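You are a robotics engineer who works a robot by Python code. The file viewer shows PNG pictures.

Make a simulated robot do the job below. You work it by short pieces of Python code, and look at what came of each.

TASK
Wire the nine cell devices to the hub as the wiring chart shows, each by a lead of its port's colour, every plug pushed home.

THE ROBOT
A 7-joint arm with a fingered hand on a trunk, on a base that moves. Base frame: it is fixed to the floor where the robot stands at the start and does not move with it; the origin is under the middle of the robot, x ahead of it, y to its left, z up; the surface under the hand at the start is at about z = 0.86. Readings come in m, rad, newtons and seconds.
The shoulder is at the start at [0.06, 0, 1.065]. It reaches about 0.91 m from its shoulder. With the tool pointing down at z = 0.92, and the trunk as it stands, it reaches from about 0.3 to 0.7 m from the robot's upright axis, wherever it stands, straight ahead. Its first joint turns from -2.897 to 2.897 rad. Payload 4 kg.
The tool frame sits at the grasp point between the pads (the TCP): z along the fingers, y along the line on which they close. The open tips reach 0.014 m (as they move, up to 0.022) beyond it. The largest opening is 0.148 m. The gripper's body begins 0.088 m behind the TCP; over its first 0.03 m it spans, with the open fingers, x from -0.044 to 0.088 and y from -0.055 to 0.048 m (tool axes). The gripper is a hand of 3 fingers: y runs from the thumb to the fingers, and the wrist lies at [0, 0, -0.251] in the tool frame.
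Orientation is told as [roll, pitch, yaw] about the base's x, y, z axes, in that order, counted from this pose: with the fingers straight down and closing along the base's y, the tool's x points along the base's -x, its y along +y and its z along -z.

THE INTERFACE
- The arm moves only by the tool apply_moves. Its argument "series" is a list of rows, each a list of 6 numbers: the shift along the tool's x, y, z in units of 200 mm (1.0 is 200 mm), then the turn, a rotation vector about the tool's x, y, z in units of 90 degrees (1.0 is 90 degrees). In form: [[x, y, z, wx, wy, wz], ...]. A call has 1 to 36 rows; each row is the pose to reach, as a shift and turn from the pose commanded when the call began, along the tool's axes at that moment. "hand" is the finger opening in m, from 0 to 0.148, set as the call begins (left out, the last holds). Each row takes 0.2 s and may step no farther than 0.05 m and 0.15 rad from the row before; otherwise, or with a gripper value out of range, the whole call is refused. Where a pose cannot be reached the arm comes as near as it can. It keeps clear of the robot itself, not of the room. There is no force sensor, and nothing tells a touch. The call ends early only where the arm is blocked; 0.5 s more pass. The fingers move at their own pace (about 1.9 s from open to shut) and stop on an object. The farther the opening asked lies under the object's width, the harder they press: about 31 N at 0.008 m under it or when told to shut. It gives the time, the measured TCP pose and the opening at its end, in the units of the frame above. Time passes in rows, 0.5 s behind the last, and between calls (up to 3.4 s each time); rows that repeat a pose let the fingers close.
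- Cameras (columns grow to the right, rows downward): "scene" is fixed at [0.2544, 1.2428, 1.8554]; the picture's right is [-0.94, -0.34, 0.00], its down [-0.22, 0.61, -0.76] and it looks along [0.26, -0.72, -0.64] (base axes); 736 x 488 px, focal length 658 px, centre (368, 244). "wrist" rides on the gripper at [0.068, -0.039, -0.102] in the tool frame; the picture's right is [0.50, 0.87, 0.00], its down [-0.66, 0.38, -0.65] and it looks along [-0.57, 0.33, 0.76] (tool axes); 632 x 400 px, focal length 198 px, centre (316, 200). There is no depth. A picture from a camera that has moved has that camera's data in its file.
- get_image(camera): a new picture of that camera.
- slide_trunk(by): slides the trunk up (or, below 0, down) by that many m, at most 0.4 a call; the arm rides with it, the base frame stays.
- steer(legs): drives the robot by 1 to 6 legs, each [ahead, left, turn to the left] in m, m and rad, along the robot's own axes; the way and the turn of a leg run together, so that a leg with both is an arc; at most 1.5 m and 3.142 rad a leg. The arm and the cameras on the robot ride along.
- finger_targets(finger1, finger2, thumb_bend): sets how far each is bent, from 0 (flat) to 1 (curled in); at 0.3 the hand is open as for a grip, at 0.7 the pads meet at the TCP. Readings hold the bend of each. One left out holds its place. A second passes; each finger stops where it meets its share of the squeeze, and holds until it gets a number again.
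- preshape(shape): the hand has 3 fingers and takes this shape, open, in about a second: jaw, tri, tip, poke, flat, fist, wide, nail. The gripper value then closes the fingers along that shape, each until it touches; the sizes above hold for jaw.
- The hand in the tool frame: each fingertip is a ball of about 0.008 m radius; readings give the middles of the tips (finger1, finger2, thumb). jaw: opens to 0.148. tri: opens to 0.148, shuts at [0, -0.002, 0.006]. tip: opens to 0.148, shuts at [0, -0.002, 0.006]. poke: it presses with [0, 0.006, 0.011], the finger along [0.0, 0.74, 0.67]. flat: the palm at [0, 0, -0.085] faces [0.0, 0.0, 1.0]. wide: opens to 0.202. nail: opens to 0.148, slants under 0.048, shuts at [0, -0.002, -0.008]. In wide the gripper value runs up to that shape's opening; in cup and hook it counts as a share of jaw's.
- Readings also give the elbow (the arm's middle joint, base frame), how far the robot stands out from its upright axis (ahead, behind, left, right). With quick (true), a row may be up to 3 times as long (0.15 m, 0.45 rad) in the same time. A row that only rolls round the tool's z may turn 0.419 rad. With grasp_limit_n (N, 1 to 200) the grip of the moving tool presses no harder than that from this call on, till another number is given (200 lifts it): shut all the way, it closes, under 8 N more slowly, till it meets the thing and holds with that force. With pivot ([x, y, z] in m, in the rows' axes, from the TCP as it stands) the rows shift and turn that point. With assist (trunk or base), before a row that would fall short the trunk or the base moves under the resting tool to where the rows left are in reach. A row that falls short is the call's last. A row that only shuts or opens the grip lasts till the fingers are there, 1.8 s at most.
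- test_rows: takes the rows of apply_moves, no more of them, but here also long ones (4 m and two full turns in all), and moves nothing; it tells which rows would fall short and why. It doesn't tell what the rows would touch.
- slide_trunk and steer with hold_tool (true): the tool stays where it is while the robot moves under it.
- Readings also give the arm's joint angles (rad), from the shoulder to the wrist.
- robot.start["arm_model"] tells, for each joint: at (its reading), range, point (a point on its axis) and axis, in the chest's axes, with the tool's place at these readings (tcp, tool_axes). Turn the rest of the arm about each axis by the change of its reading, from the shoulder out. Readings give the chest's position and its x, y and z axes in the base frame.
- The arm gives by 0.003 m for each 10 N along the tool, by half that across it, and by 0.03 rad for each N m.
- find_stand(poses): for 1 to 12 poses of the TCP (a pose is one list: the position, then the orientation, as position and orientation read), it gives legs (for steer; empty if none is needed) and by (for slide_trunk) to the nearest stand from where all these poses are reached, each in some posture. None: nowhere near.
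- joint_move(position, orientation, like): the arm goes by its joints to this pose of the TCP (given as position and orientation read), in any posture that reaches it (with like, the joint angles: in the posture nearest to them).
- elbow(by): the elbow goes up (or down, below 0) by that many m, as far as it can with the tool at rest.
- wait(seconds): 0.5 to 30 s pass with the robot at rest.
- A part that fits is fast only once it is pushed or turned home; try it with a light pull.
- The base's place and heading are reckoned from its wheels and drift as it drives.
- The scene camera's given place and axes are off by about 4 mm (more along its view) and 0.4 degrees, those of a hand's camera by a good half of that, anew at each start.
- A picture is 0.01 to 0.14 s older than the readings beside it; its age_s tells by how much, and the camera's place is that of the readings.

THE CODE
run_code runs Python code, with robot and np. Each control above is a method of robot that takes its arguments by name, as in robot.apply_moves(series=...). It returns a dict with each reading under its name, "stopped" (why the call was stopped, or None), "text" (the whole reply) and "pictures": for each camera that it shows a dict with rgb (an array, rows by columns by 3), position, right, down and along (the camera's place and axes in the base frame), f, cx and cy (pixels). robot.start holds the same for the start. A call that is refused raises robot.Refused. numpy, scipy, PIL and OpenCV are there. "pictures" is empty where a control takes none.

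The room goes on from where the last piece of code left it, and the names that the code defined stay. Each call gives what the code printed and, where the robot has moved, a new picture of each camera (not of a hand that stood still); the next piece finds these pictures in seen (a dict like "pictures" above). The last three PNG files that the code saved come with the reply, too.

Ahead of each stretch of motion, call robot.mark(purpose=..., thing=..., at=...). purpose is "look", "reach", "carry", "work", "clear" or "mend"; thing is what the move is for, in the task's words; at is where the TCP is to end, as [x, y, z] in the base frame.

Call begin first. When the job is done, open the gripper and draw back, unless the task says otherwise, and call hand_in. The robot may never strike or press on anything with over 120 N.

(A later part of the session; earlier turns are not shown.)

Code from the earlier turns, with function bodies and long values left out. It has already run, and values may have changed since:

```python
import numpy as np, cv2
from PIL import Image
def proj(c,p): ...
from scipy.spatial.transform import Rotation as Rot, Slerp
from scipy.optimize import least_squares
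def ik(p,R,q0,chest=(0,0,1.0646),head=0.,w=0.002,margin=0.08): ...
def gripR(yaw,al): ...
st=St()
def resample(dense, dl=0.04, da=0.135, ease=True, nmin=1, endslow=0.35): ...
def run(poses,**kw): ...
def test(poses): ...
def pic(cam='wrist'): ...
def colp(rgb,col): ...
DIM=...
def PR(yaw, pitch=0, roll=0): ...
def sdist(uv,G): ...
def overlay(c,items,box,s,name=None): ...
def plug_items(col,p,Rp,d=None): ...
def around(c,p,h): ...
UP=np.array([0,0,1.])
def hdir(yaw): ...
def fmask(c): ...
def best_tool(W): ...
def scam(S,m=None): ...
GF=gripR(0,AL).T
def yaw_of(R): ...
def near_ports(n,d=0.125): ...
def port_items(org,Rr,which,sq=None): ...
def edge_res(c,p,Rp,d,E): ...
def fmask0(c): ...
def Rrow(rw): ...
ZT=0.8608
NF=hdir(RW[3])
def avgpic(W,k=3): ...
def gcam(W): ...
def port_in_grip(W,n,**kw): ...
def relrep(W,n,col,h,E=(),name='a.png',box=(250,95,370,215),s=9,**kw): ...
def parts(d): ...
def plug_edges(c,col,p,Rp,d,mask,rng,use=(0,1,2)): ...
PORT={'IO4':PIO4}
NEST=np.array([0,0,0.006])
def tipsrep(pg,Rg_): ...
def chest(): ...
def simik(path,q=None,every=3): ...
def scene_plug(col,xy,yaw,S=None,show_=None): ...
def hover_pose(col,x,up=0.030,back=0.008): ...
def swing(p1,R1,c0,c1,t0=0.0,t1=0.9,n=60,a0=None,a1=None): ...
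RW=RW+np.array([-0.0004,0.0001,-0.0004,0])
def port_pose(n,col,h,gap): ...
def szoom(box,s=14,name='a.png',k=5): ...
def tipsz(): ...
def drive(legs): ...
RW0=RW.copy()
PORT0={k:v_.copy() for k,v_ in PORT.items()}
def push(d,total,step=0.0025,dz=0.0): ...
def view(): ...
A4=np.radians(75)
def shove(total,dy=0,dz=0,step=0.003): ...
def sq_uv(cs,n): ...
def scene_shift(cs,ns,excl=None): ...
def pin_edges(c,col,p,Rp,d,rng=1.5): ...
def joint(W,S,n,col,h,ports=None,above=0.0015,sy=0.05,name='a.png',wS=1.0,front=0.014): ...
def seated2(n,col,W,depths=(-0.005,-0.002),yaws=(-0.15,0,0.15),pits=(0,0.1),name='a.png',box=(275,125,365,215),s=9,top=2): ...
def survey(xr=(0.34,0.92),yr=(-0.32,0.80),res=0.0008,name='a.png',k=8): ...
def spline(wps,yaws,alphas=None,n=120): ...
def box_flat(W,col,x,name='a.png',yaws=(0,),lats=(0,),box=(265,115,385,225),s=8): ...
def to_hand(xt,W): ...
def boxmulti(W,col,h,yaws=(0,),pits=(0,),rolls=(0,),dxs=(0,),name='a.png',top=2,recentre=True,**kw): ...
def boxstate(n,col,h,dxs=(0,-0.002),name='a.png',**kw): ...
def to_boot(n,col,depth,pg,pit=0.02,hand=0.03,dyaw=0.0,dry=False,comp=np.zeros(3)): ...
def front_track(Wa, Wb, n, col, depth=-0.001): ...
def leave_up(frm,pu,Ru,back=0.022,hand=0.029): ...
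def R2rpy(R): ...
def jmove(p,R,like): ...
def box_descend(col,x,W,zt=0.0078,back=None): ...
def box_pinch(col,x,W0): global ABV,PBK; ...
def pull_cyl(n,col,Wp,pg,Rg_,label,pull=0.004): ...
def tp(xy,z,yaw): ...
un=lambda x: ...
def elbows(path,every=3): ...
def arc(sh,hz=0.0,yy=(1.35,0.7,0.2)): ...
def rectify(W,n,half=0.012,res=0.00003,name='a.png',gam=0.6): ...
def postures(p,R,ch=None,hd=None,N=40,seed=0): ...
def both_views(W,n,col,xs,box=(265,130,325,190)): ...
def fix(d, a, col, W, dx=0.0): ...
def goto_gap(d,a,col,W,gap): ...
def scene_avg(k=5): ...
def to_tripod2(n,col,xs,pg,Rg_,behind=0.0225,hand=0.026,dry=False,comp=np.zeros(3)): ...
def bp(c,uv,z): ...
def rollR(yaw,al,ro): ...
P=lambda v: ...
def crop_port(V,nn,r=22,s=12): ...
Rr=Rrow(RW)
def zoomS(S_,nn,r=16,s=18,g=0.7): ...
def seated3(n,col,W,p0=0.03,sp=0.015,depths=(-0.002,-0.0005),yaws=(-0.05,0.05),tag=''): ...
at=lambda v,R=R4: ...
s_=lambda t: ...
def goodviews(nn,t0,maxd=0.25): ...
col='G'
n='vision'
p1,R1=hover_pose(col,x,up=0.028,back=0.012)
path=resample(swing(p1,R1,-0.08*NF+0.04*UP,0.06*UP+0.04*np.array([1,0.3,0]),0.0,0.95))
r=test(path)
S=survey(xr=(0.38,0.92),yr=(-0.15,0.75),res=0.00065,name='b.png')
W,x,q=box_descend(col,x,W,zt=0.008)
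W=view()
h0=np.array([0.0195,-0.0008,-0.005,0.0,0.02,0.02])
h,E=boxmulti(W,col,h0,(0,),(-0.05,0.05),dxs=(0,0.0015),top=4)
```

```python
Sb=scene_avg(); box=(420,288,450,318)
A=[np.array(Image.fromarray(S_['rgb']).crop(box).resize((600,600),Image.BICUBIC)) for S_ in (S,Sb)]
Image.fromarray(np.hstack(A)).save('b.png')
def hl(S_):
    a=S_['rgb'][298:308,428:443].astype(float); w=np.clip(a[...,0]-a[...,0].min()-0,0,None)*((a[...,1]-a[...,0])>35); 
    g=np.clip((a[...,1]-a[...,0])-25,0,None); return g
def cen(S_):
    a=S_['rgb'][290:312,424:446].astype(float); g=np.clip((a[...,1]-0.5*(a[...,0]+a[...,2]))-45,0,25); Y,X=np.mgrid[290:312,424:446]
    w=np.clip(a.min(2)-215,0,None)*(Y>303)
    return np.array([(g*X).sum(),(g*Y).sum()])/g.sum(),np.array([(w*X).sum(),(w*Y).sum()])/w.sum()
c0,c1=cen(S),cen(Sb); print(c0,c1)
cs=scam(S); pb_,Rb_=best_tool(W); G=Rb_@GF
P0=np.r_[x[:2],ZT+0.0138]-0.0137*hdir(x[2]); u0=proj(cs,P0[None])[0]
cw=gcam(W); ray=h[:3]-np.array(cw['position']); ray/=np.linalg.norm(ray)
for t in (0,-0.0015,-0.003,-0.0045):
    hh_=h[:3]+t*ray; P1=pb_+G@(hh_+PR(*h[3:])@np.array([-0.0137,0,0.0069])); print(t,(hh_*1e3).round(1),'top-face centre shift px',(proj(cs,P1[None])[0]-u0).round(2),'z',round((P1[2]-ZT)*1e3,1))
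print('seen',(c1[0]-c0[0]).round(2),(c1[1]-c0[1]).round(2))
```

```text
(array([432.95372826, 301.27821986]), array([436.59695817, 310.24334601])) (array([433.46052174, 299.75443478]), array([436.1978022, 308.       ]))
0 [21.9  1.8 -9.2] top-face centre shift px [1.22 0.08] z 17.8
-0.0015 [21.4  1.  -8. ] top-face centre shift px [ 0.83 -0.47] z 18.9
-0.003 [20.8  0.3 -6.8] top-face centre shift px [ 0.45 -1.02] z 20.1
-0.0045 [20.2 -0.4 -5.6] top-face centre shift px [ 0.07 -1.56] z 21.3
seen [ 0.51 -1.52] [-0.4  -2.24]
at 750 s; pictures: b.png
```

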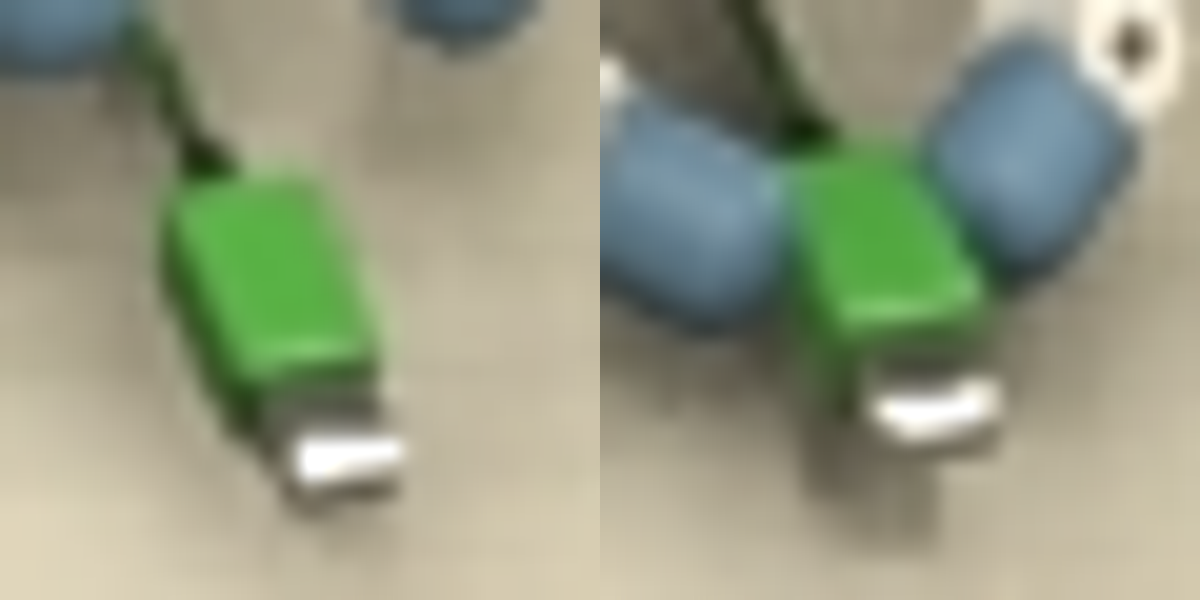

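```python
h=np.r_[0.0202,-0.0005,-0.0056,0.008,0.03,0.02]
p1,R1=port_pose(n,col,h,0.013); print(p1,yaw_of(R1))
wps=[st.p+np.array([-0.004,0.012,0.028]),np.array([0.462,0.41,ZT+0.06]),np.array([0.53,0.56,ZT+0.07]),np.array([0.62,0.68,ZT+0.072]),np.array([0.715,0.725,ZT+0.072]),np.array([0.772,0.68,ZT+0.062]),p1-0.012*NF+np.array([0,0.002,0.002]),p1]
yaws=[2.11,1.92,1.66,1.36,0.90,0.40,yaw_of(R1)+0.05,yaw_of(R1)]
path=resample(spline(wps,yaws,[None,None,None,None,None,R1,R1,R1]),dl=0.03,endslow=0.25)
print(len(path)); r=test(path+[(p1+0.025*NF,R1)]); simik(path,every=4)
k=int(np.argmin([np.linalg.norm(p[:2]-[0.56,0.605]) for p,R in path]))+1; print(k,path[k-1][0])
if 'every row is in reach' in r['text']:
    robot.mark(purpose='carry',thing='green lead plug to the vision camera port',at=p1.tolist())
    run(path[:k]); rest=path[k:]; tipsz()
    W=view(); h2,E=boxmulti(W,col,h,(0,),(-0.05,0.05),top=2)
    S=survey(xr=(0.38,0.92),yr=(-0.15,0.75),res=0.00065,name='b.png')
```

```text
[0.81222698 0.64482995 0.90752459] -0.04227071183249383
29
every row is in reach
fingertips at the last pose, as now bent (base frame): [[0.835, 0.63, 0.904], [0.838, 0.657, 0.904], [0.791, 0.646, 0.923]]
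0 [ 1.36  1.16  1.06  1.32 -0.55  1.75  0.72] 0.0
4 [ 1.47  1.    1.15  1.73 -0.37  1.46  1.01] 0.0
8 [ 1.39  0.92  1.21  1.94 -0.23  1.15  1.28] 0.0
12 [ 1.18  0.86  1.21  1.99 -0.13  0.86  1.55] 0.0
16 [ 0.87  0.82  1.1   1.92 -0.06  0.58  1.85] 0.0
20 [0.47 0.7  0.77 1.8  0.04 0.28 2.3 ] 0.0
24 [-0.05  0.62  0.14  1.71  0.12  0.19  2.83] 0.0
28 [-0.55  0.78 -0.53  1.57  0.6   0.29  2.92] 0.0
13 [0.55481683 0.59905334 0.93230077]
t 753.4 rows 13 err mm [ 1.3 -2.3 -1.4] rad [-0.    -0.003  0.001] q [1.176, 0.878, 1.21, 1.976, -0.147, 0.866, 1.559] 
tips [[-1.5, -13.5, -3.6], [-0.7, 12.7, -3.3]] above table [66.5 66.7] [0.69, 0.69, 1.0]
in hand 116.2 162 [19.8 -0.4 -6.2] [-0.025  0.042  0.047] sd [0.3 0.5 0.8] [0.008 0.013 0.018] pinch [-20.8  -0.3   3.6]
in hand 115.9 161 [19.8 -0.4 -6.2] [-0.023  0.042  0.048] sd [0.3 0.5 0.8] [0.008 0.013 0.018] pinch [-20.8  -0.3   3.6]
at 753 s; pictures: scene, wrist, a.png, b.png
```

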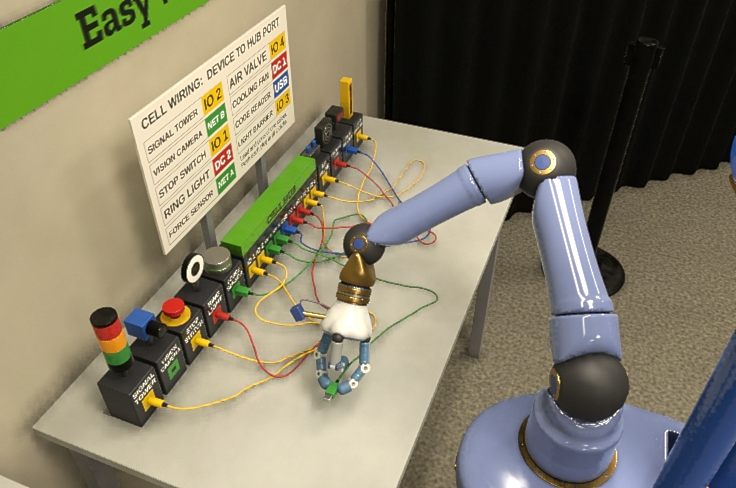

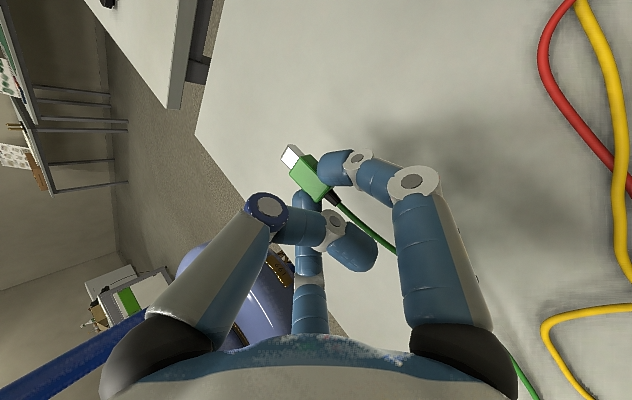

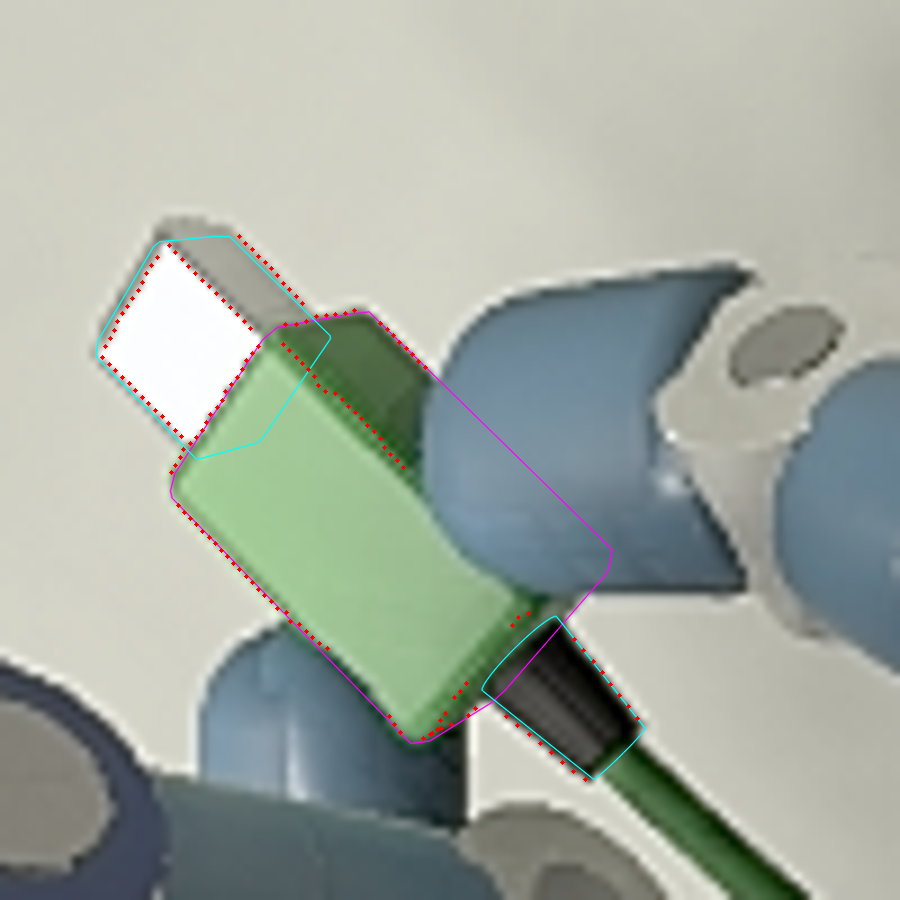

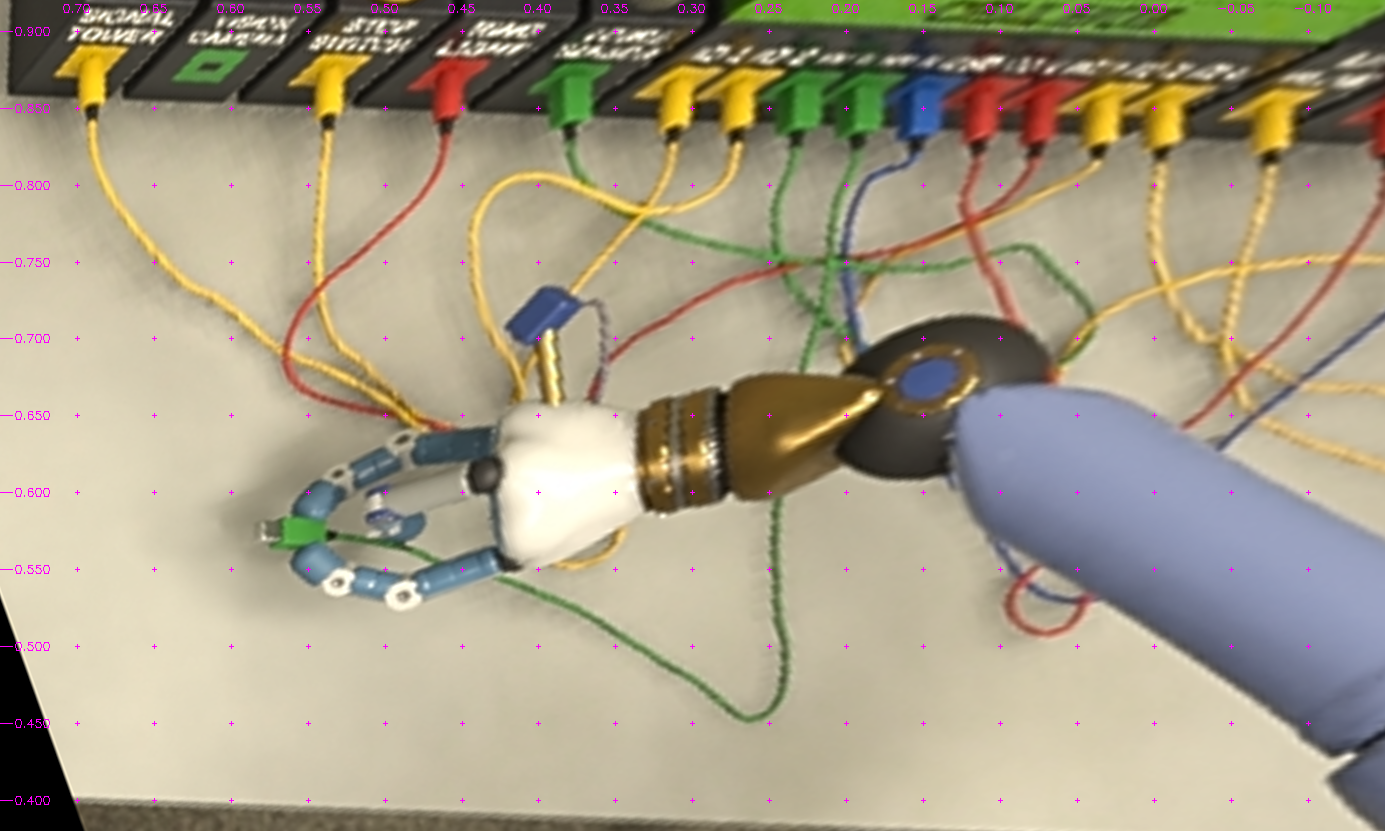

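```python
h=np.r_[0.0199,-0.0004,-0.0060,0.0,0.04,0.035]
p1,R1=port_pose(n,col,h,0.012); print(p1,yaw_of(R1))
wps=[np.array([0.625,0.68,ZT+0.074]),np.array([0.718,0.722,ZT+0.072]),np.array([0.772,0.68,ZT+0.062]),p1-0.012*NF+np.array([0,0.002,0.002]),p1]
yaws=[1.30,0.85,0.38,yaw_of(R1)+0.05,yaw_of(R1)]
path=resample(spline(wps,yaws,[None,None,R1,R1,R1]),dl=0.03,endslow=0.25)
r=test(path+[(p1+0.025*NF,R1)])
if 'every row is in reach' in r['text']:
    run(path); tipsz()
    W=view(); h2,E=boxmulti(W,col,h,(0,0.06),(-0.05,0.05),top=3,name=None)
    S=scene_avg(); hB,dB,aB=joint(W,S,n,col,h2,wS=1.0,above=0.003)
    d,a,xp=relrep(W,n,col,h2,E,verbose=False,box=(260,115,370,215),s=8)
```

```text
[0.81359537 0.64463566 0.90810864] -0.03506907282273607
every row is in reach
fingertips at the last pose, as now bent (base frame): [[0.836, 0.631, 0.905], [0.839, 0.656, 0.904], [0.793, 0.646, 0.924]]
t 757.1 rows 16 err mm [ 0.1 -0.8 -0.7] rad [ 0.     0.    -0.002] q [-0.527, 0.784, -0.494, 1.545, 0.485, 0.3, 3.011] 
tips [[-1.5, -13.5, -3.6], [-0.7, 12.7, -3.3]] above table [43.5 42.9] [0.69, 0.69, 1.0]
in hand 98.8 159 [18.8 -2.4 -3.7] [-0.094  0.138  0.129] sd [0.5 0.6 1. ] [0.011 0.016 0.019] pinch [-19.8   0.5   3. ]
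in hand 98.5 158 [18.8 -2.4 -3.7] [-0.093  0.138  0.13 ] sd [0.5 0.6 1. ] [0.011 0.016 0.019] pinch [-19.8   0.5   2.9]
in hand 98.5 162 [18.8 -2.3 -3.8] [-0.093  0.137  0.13 ] sd [0.5 0.6 1. ] [0.011 0.016 0.019] pinch [-19.8   0.5   3. ]
joint [19.8 -0.9 -6. ] [-0.084  0.142  0.024 -0.047] sd [0.2 0.2 0.3] [0.013 0.021 0.047 0.104] pinch [-20.3  -1.1   5.5] scene shift px [-0.22 -0.73  0.5 ] n 104 179
tip vs hole mm (in,left,up) [-12.61  -2.28   2.1 ] body front [-24.5   -1.3    0.82] yaw,pitch,roll [-0.082  0.107 -0.014]
tip vs hole mm (in,left,up) [-13.5   -3.76   4.46] body front [-25.39  -2.67   3.22] yaw,pitch,roll [-0.091  0.103  0.091]
at 757 s; pictures: scene, wrist, b.png, a.png
```

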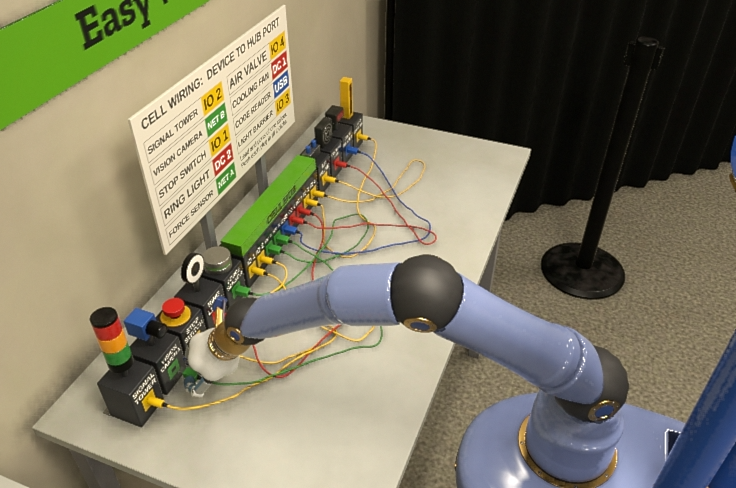

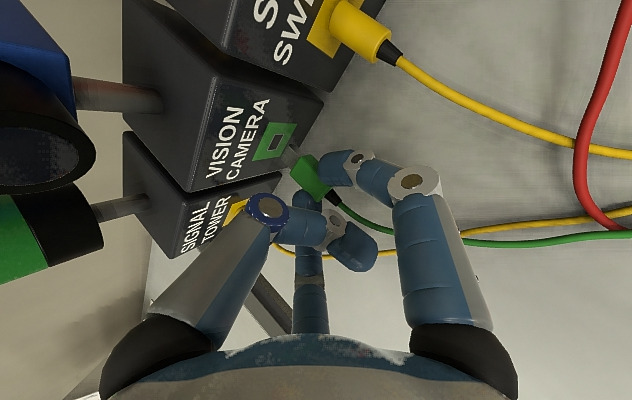

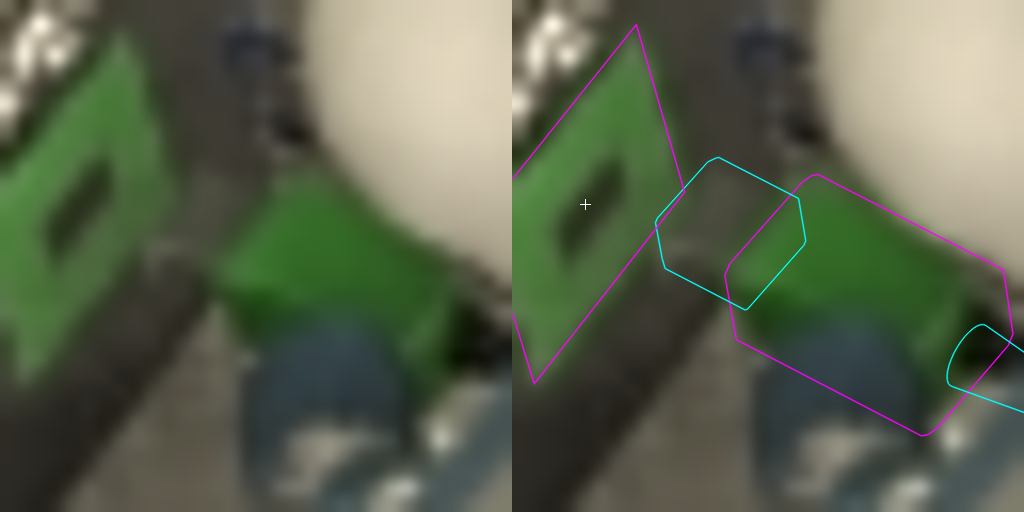

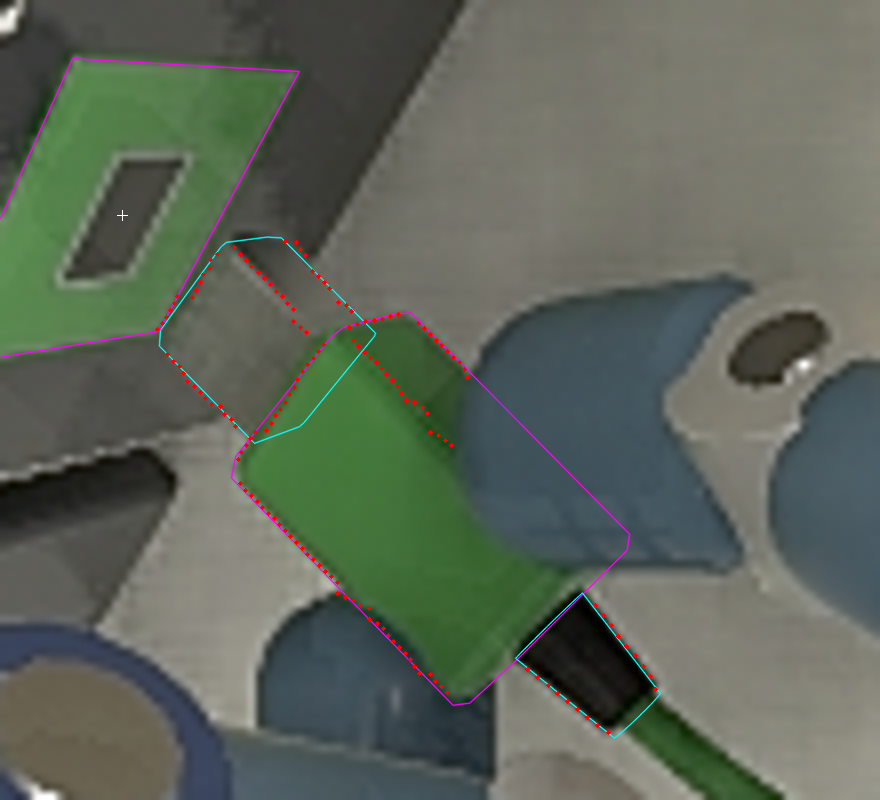

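```python
def joint2(W,S,n,col,h,hp,sig=(0.04,0.05,0.05),above=0.003):
    t=np.array(W['read']['fingertips'])[:2].mean(0)@GF; c=gcam(W); m=fmask0(c); d=DIM[col]
    pg,Rg_,_,og=port_in_grip(W,n,verbose=False); cs=scam(S); Rq=Rrow(RW0)
    un=lambda x:(x[:3],PR(x[3],x[4],x[5]),d); ws=lambda x:(PORT0[n]+Rq@Rg_.T@(x[:3]-pg),Rq@Rg_.T@PR(*x[3:6]))
    x=np.r_[h,0.0]; p_,R_=ws(x); sh=scene_shift(cs,[n],proj(cs,parts(d)[0]@R_.T+p_)); sh[:2]=0.75*sh[:2]
    uvb=proj(cs,parts(d)[0]@R_.T+p_)+sh[:2]; x0,y0=np.floor(uvb.min(0)-3).astype(int); x1,y1=np.ceil(uvb.max(0)+7).astype(int)
    G=np.stack(np.meshgrid(np.arange(x0,x1)+.5,np.arange(y0,y1)+.5),-1).reshape(-1,2); a_=cs['rgb'][y0:y1,x0:x1].reshape(-1,3).astype(float)
    pr=colp(a_,col); dF=dict(d); dF['L']=0.016; uvf=proj(cs,parts(dF)[0]@R_.T+p_)+sh[:2]
    k=(sdist(uvf,G)<2.2)&~fmask(cs)[y0:y1,x0:x1].ravel()&(sdist(sq_uv(cs,n)+sh[:2],G)>1.0)
    bc=lambda x:proj(cs,(ws(x)[0]-ws(x)[1][:,0]*(d['L']+0.003))[None])[0]+sh[:2]
    wd=np.clip(32-a_.max(1),0,None)*(np.linalg.norm(G-bc(x),axis=1)<4.5); ub=(wd@G)/max(wd.sum(),1e-9); print('boot seen',ub.round(1),'model',bc(x).round(1),round(wd.sum()))
    nb=np.array([-0.39,0.92])
    for rng in(2,1.5,1.3):
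        E=plug_edges(c,col,*un(x),m,rng,(0,2))+pin_edges(c,col,*un(x),rng); w=np.ones(len(E)); body=np.array([e[0]==0 for e in E])
        for it in range(2):
            def F(x):
                q=(t-x[:3])@PR(*x[3:6]); p_,R_=ws(x); sm=1/(1+np.exp(np.clip(sdist(proj(cs,parts(d)[0]@R_.T+p_)+sh[:2],G[k])/0.45,-30,30)))
                return np.r_[w*(edge_res(c,*un(x),E)+x[6]*body)/0.9,q[1]/0.0006,(q[2]-above)/0.0012,(x[3:6]-hp[3:])/np.array(sig),x[6]/0.15,(sm-pr[k])/0.35,(wd.sum()>10)*((bc(x)-ub)@nb)/0.2]
            s=least_squares(F,x,x_scale=[1e-3]*3+[.03]*3+[.1]); x=s.x; w=1/np.sqrt(1+((edge_res(c,*un(x),E)+x[6]*body)/0.4)**2)
    h=x[:6]; print('joint2',(x[:3]*1e3).round(1),x[3:].round(3),'pinch',(((t-x[:3])@PR(*x[3:6]))*1e3).round(1),'boot model',bc(x).round(1))
    dd,a,xp=relrep(W,n,col,h,E,name='a.png',verbose=False,box=(260,115,370,215),s=8)
    p_,R_=ws(x); cs2=dict(cs); cs2['cx']+=sh[0]; cs2['cy']+=sh[1]; bx=around(cs,p_-0.006*Rq[:,0],20); cs2['rgb']=(255*(cs['rgb']/255.)**0.75).astype(np.uint8)
    Image.fromarray(np.hstack([overlay(cs2,[],bx,16),overlay(cs2,plug_items(col,p_,R_)+port_items(RW0[:3],Rq,near_ports(n,0.05)),bx,16)])).save('b.png')
    return h,dd,a
hp=np.r_[0.0199,-0.0006,-0.0058,-0.035,0.05,0.04]
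hB,dB,aB=joint2(W,S,n,col,hp,hp)
_=seated3('stop','Y',W,p0=0.02,sp=0.02)
```

```text
boot seen [198.7 377.9] model [199.  377.6] 57
joint2 [19.7 -0.9 -6.1] [-0.054  0.088  0.017 -0.075] pinch [-20.5  -0.5   4.4] boot model [199.2 378.2]
tip vs hole mm (in,left,up) [-12.62  -1.94   1.41] body front [-24.59  -1.3    0.79] yaw,pitch,roll [-0.054  0.051 -0.02 ]
 stop front -0.31 sd 0.17 yaw,pitch [0.025 0.031] n 122 score 89 cam [-72.  13. 112.]
at 757 s; pictures: a.png, b.png
```

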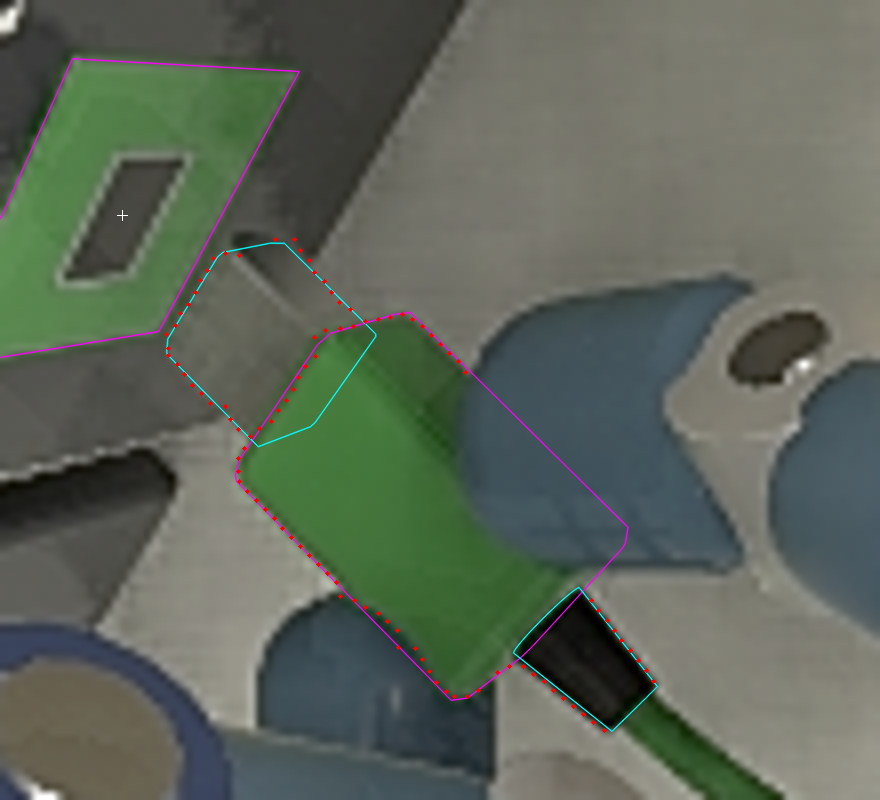

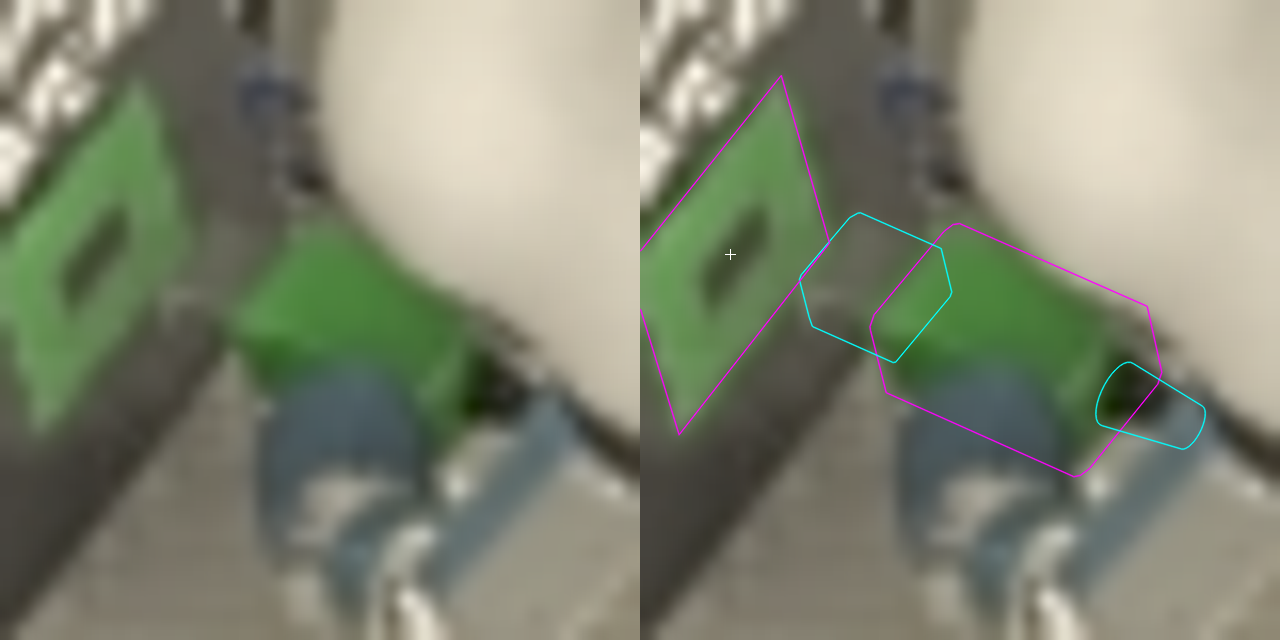

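```python
d=np.array([-0.0126,-0.0021,0.0016]); a=np.array([-0.06,0.06,0]); h=hB
r=goto_gap(d,a,col,W,0.0025)
if r is not None:
    W=view(); tipsz(); h2,E=boxmulti(W,col,h,(0,),(-0.05,0.05),top=2,name=None); relrep(W,n,col,h2,E,verbose=False,name=None)
    S=scene_avg(); hB,dB,aB=joint2(W,S,n,col,h,h)
```

```text
t 758.3 rows 3 err mm [-0.2  1.8  0. ] rad [ 0.001 -0.004 -0.003] q [-0.513, 0.836, -0.539, 1.436, 0.616, 0.442, 2.855] 
tips [[-1.5, -13.5, -3.6], [-0.7, 12.7, -3.3]] above table [44.6 44. ] [0.69, 0.69, 1.0]
in hand 104.1 157 [19.1 -1.6 -4.7] [-0.062  0.104  0.053] sd [0.4 0.5 0.7] [0.01  0.015 0.025] pinch [-20.    0.1   3.4]
in hand 103.1 156 [19.1 -1.6 -4.7] [-0.061  0.104  0.052] sd [0.4 0.5 0.7] [0.01  0.015 0.025] pinch [-20.    0.1   3.4]
tip vs hole mm (in,left,up) [-2.57  1.28  0.46] body front [-14.57   1.31   0.34] yaw,pitch,roll [-0.003  0.01   0.017]
boot seen [192.9 376.4] model [193.7 377.2] 33
joint2 [19.5 -1.  -5.8] [-0.048  0.078  0.006 -0.112] pinch [-20.4  -0.3   3.9] boot model [193.8 376.9]
tip vs hole mm (in,left,up) [-2.24  1.98 -0.99] body front [-14.24   1.86  -0.78] yaw,pitch,roll [ 0.01  -0.017 -0.029]
at 759 s; pictures: scene, wrist, a.png, b.png
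```

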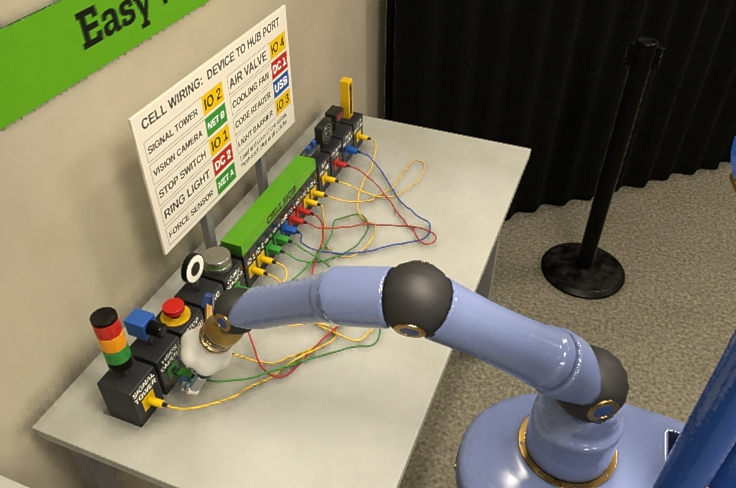

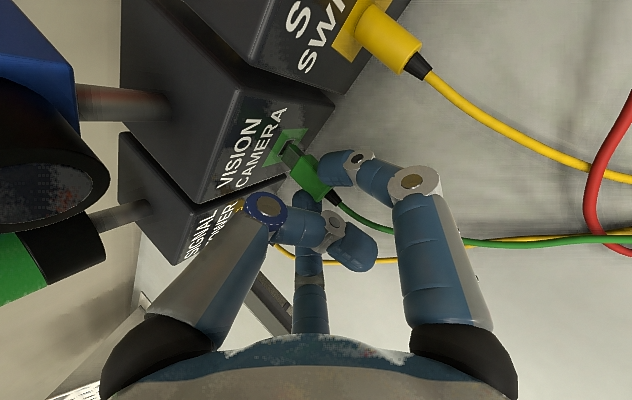

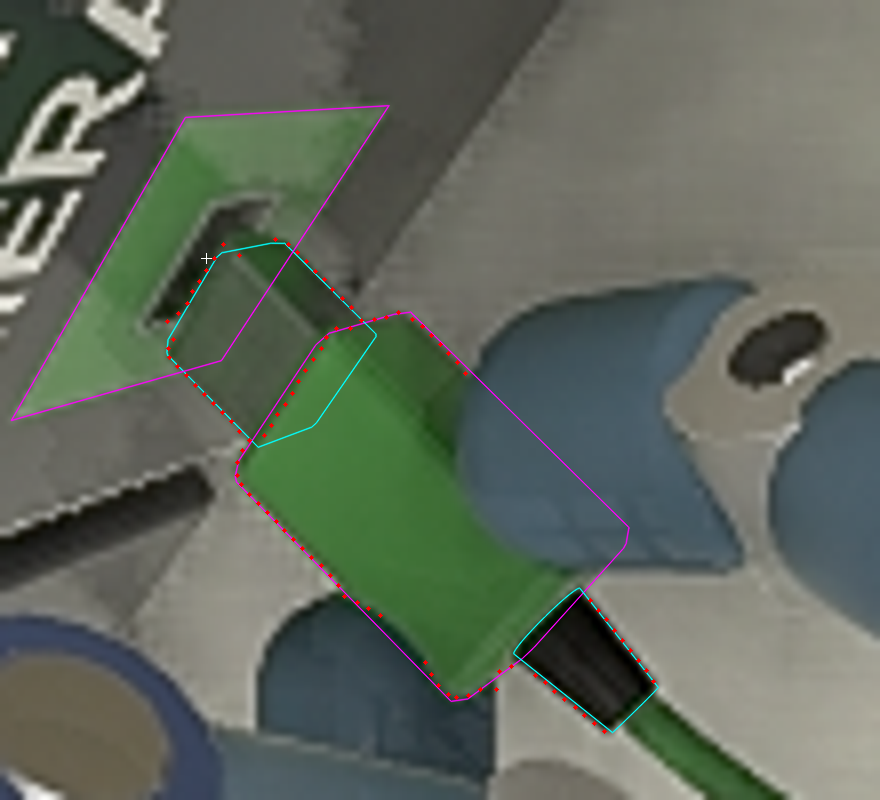

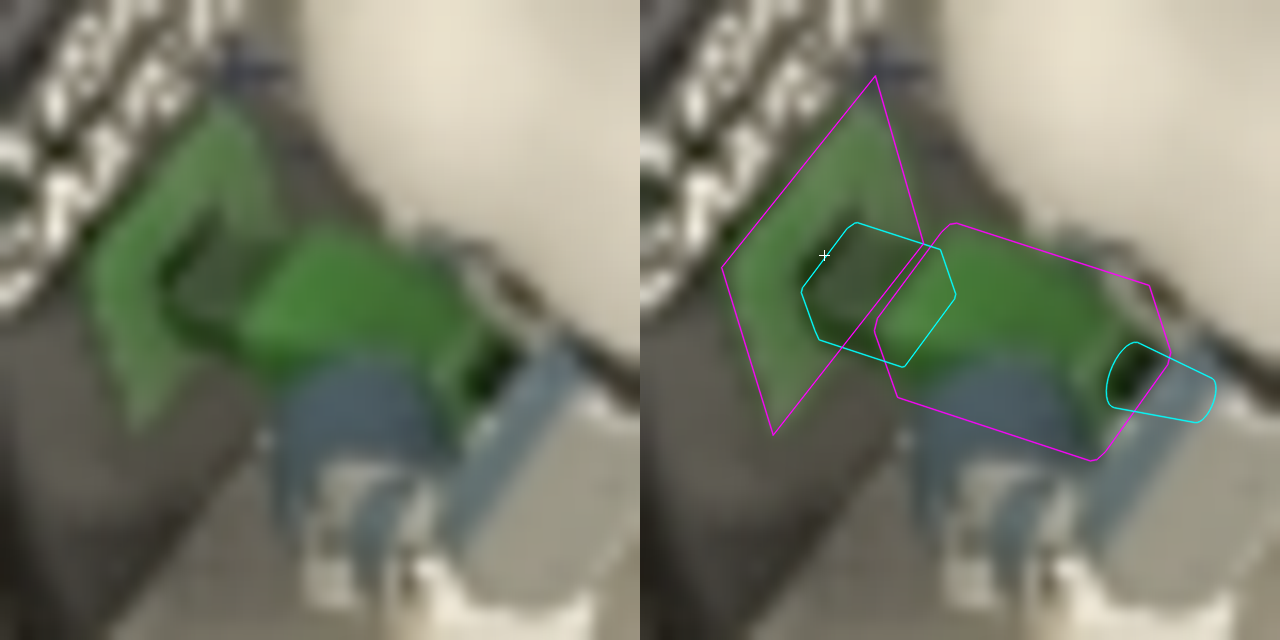

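```python
pg,Rg_,_,_=port_in_grip(W,n,verbose=False); lagv=-Rg_.T@pg-Rr.T@(st.p-PORT[n]); print('lag',(lagv*1e3).round(1))
d=np.array([-0.0024,0.0016,-0.0003]); d[1]-=0.45*np.clip(lagv[1],-0.002,0.002); d[2]-=0.3*np.clip(lagv[2],-0.002,0.002); print(d); h=hB
r=test([(st.p+0.005*NF,st.R),(st.p+0.012*NF,st.R)])
if 'every row is in reach' in r['text']:
    robot.mark(purpose='work',thing='push the green plug into the vision camera port',at=(st.p+0.008*NF).tolist())
    push(d,0.0075,step=0.0025)
    W=view(); xs,pg,Rg_=seated2(n,col,W,depths=(-0.012,-0.009,-0.007),yaws=(-0.05,0.05),top=3); tipsrep(pg,Rg_); both_views(W,n,col,xs)
    print('lag',((-Rg_.T@pg-Rrow(RW).T@(st.p-PORT[n]))*1e3).round(1))
```

```text
lag [ 0.   1.2 -0.2]
[-0.0024      0.00107665 -0.00023939]
every row is in reach
fingertips at the last pose, as now bent (base frame): [[0.834, 0.631, 0.905], [0.836, 0.657, 0.904], [0.791, 0.643, 0.927]]
t 759.9 rows 4 err mm [-1.1  1.  -0.5] rad [ 0.002 -0.001 -0.003] q [-0.525, 0.862, -0.585, 1.4, 0.674, 0.478, 2.82] 
vision front -9.0 yaw,pitch [-0.009  0.064] sd 0.2 [0.012 0.021] n 74 score 47.9
vision front -9.0 yaw,pitch [-0.007  0.061] sd 0.2 [0.012 0.02 ] n 75 score 47.8
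vision front -9.3 yaw,pitch [-0.001  0.051] sd 0.3 [0.017 0.032] n 73 score 47.8
tips vs port [[-28.2, -12.9, 3.1], [-29.0, 12.8, 2.8], [-72.6, -2.2, 26.3]] [0.68, 0.69, 1.0] 0.0353
lag [-1.   0.3  0.5]
at 760 s; pictures: scene, wrist, a.png, b.png
```

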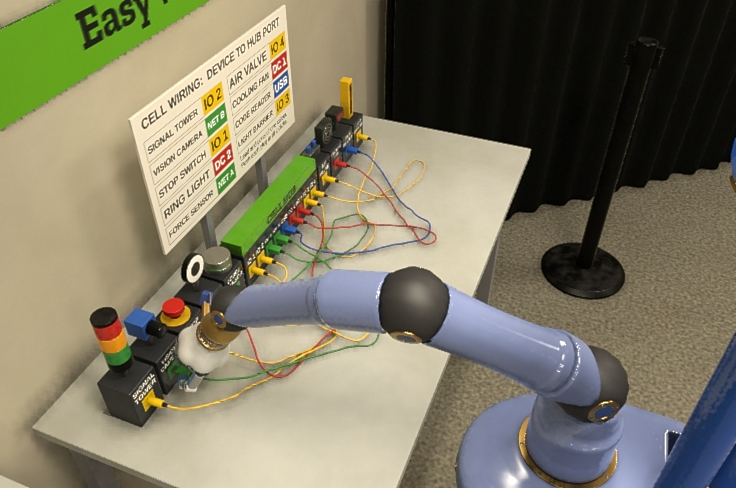

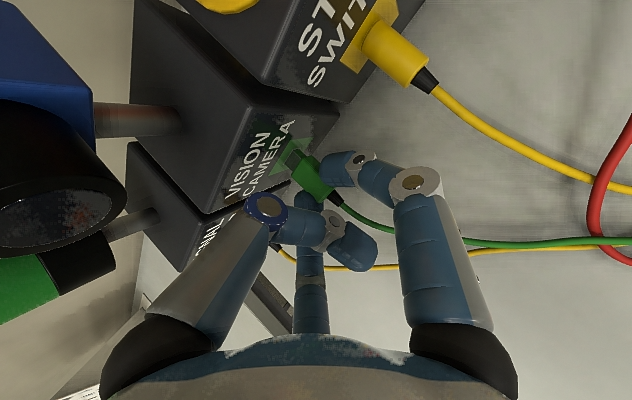

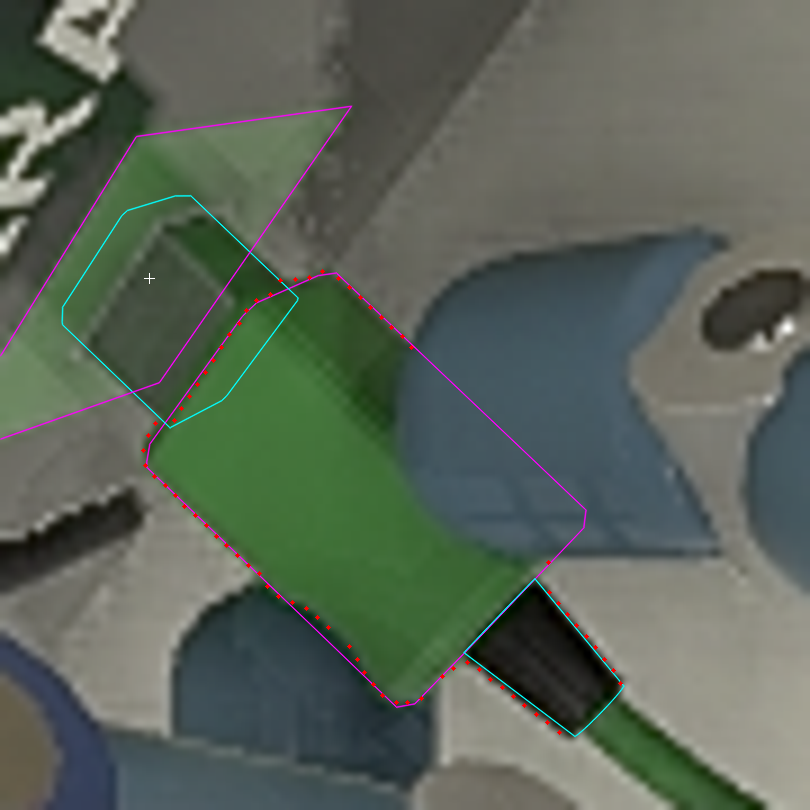

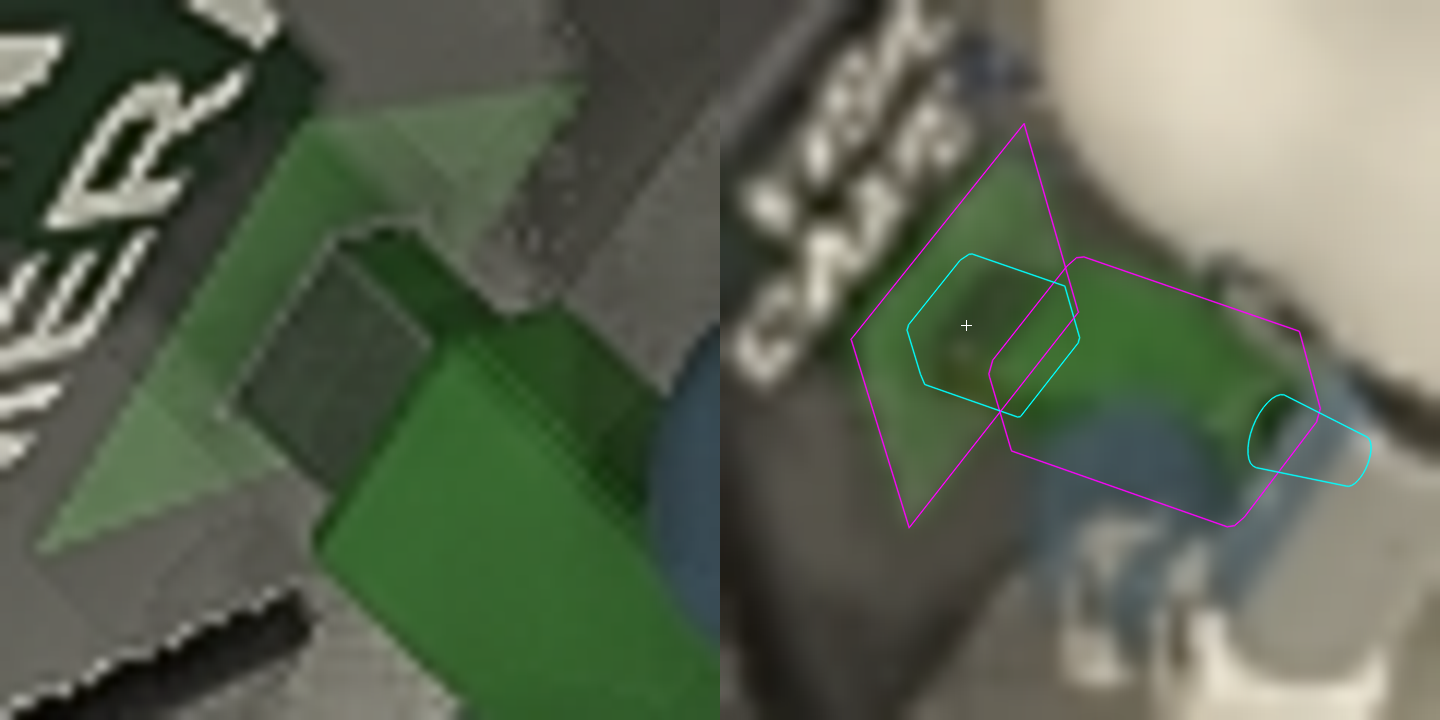

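```python
shove(0.005,dy=0.0,dz=0.0011,step=0.0025)
W=view(); xs,pg,Rg_=seated2(n,col,W,depths=(-0.009,-0.007,-0.005),yaws=(-0.05,0.05),top=3); tipsrep(pg,Rg_)
print('lag',((-Rg_.T@pg-Rrow(RW).T@(st.p-PORT[n]))*1e3).round(1))
if xs[0]>-0.0066:
    st.last=robot.finger_targets(finger1=0.622,finger2=0.622)
    _=pic('wrist'); W=view(); xs,pg,Rg_=seated2(n,col,W,depths=(-0.008,-0.006,-0.004),yaws=(-0.05,0.05),top=3); tipsrep(pg,Rg_)
    to_boot(n,col,xs[0],pg,pit=0.04,dry=True)
```

```text
t 760.7 rows 2 err mm [-0.9  0.5  1.5] rad [ 0.002 -0.001 -0.003] q [-0.522, 0.874, -0.592, 1.37, 0.67, 0.497, 2.831] 
vision front -5.8 yaw,pitch [-0.016  0.034] sd 0.2 [0.013 0.024] n 72 score 45.1
vision front -5.8 yaw,pitch [-0.015  0.032] sd 0.2 [0.013 0.024] n 72 score 44.9
vision front -5.8 yaw,pitch [-0.015  0.033] sd 0.2 [0.013 0.024] n 72 score 44.8
tips vs port [[-25.5, -13.4, 3.4], [-25.3, 12.7, 5.0], [-67.9, -2.1, 28.5]] [0.68, 0.68, 1.0] 0.0351
lag [-1.4  0.4  1.4]
vision front -5.8 yaw,pitch [0.011 0.035] sd 0.1 [0.011 0.019] n 95 score 68.4
vision front -5.8 yaw,pitch [0.011 0.035] sd 0.1 [0.011 0.019] n 95 score 68.3
vision front -5.8 yaw,pitch [0.011 0.035] sd 0.1 [0.011 0.019] n 95 score 68.3
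tips vs port [[-24.5, -20.0, -0.7], [-25.9, 20.7, -2.4], [-64.0, -1.4, 26.2]] [0.62, 0.62, 1.0] 0.0367
every row is in reach
fingertips at the last pose, as now bent (base frame): [[0.824, 0.623, 0.888], [0.826, 0.664, 0.888], [0.777, 0.645, 0.883]]
0 [-0.54  0.83 -0.58  1.45  0.67  0.46  2.81] 0.0
2 [-0.43  0.69 -0.32  1.72  0.67  0.03  2.7 ] 0.0
4 [-0.23  0.69 -0.03  1.92  0.39 -0.55  2.92] 0.0
6 [-0.1   0.83  0.16  1.98  0.31 -1.02  2.92] 0.0
8 [-0.1   0.86  0.16  1.95  0.3  -1.01  2.92] 0.0
at 762 s; pictures: scene, wrist, a.png
```

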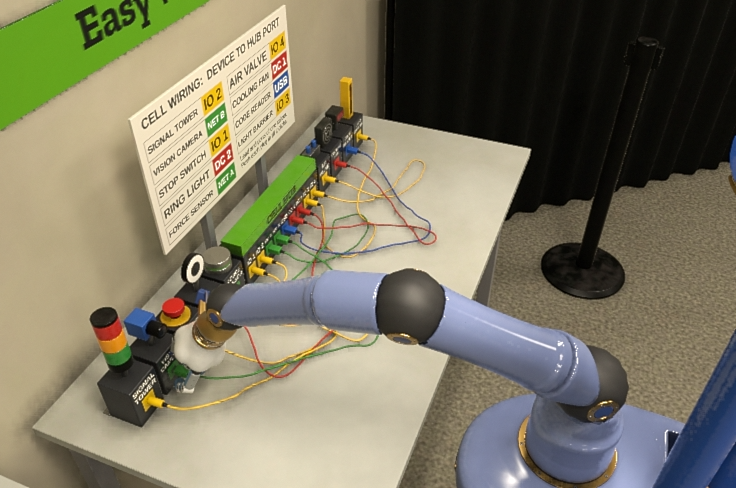

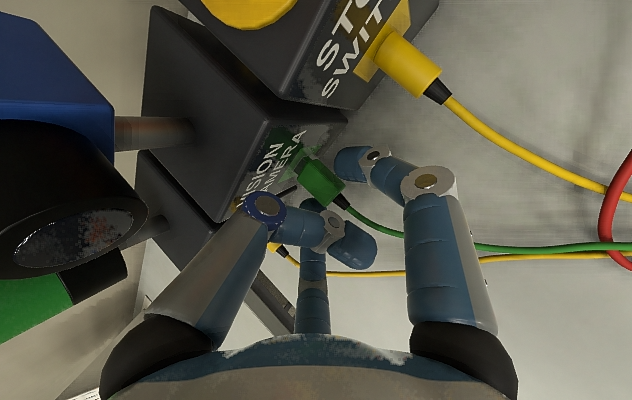

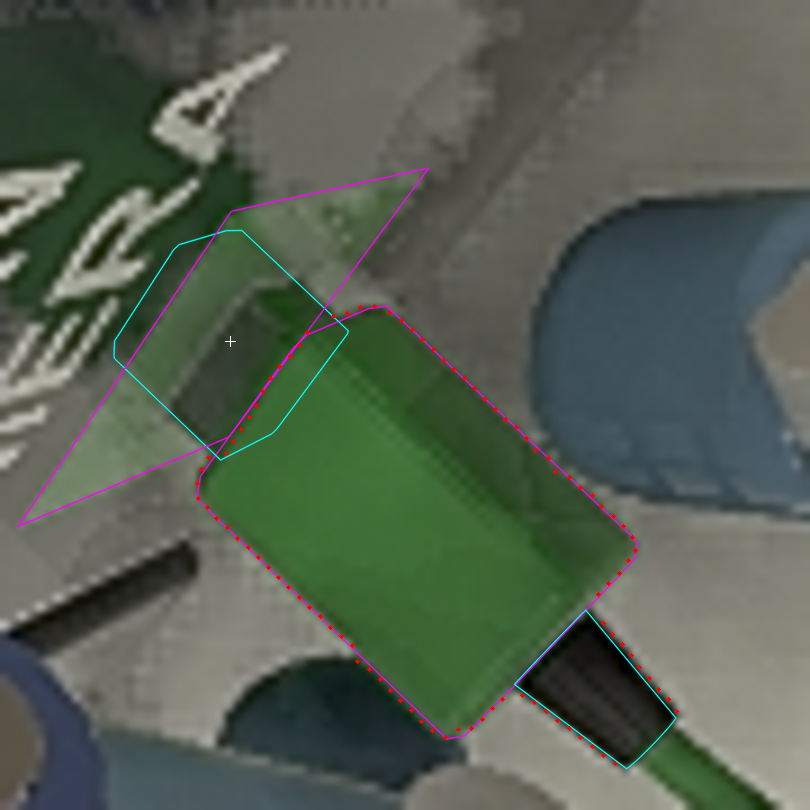

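```python
G=st.R@GF; port=st.p+G@pg; ch,hd=chest(); best=None
for ro in (-0.12,0.12):
    R4r=gripR(RW[3],A4)@Rot.from_euler('z',ro).as_matrix(); p4=port+Rr@(PR(0.005,0.035)@np.array([-0.0058-DIM[col]['L']-0.0092,0,0])+[0,0,-0.0005])-R4r@NEST
    q_,e_=ik(p4,R4r,np.array([-0.1,0.86,0.16,1.95,0.3,-1.01,2.85]),ch,hd); print(ro,q_.round(2))
    if best is None or q_[6]<best[0]: best=(q_[6],R4r,p4)
_,R4r,p4=best
pa=port+Rr@np.array([-0.048,0,0.015]); pb_=port+Rr@np.array([-0.058,0,0.012]); sl=Slerp([0,1],Rot.from_matrix([st.R,R4r]))
path=[(0.5*(st.p+pa),st.R),(pa,sl(0.08).as_matrix())]+[(pa+(pb_-pa)*t,sl(t).as_matrix()) for t in(0.26,0.46,0.66,0.86)]+[(0.55*pb_+0.45*p4-0.002*NF,R4r),(0.1*pb_+0.9*p4-0.001*NF,R4r),(p4,R4r)]
r=test(path+[(p4+0.016*NF,R4r)])
if 'every row is in reach' in r['text']:
    robot.mark(purpose='reach',thing='boot of the green plug in the vision camera port',at=p4.tolist())
    run(path,hand=0.026)
    W=view(); xs,pg,Rg_=seated2(n,col,W,depths=(-0.007,-0.005),yaws=(-0.05,0.05),top=2,box=(255,110,385,240),s=6); tipsrep(pg,Rg_)
    print('nest',(Rg_.T@(GF.T@NEST-pg)*1e3).round(1),'lag',((-Rg_.T@pg-Rrow(RW).T@(st.p-PORT[n]))*1e3).round(1))
```

```text
-0.12 [-0.11  0.86  0.14  1.95  0.3  -1.01  2.81]
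0.12 [ 0.03  0.88  0.31  1.95  0.29 -1.04  2.92]
every row is in reach
fingertips at the last pose, as now bent (base frame): [[0.827, 0.622, 0.89], [0.827, 0.662, 0.885], [0.779, 0.641, 0.883]]
t 764.1 rows 9 err mm [ 0.1 -0.5  0.9] rad [0.001 0.001 0.001] q [-0.033, 0.869, 0.234, 1.946, 0.297, -1.023, 2.747] 
vision front -4.9 yaw,pitch [0.033 0.032] sd 0.9 [0.021 0.026] n 52 score 37.3
vision front -4.9 yaw,pitch [0.032 0.03 ] sd 0.9 [0.021 0.026] n 53 score 36.8
tips vs port [[-45.7, -20.7, -8.8], [-47.3, 14.4, -12.3], [-38.4, 1.0, 19.7]] [0.63, 0.63, 0.63] 0.0264
nest [-43.9  -1.7  -1.1] lag [-0.1 -1.1  1.8]
at 764 s; pictures: scene, wrist, a.png
```

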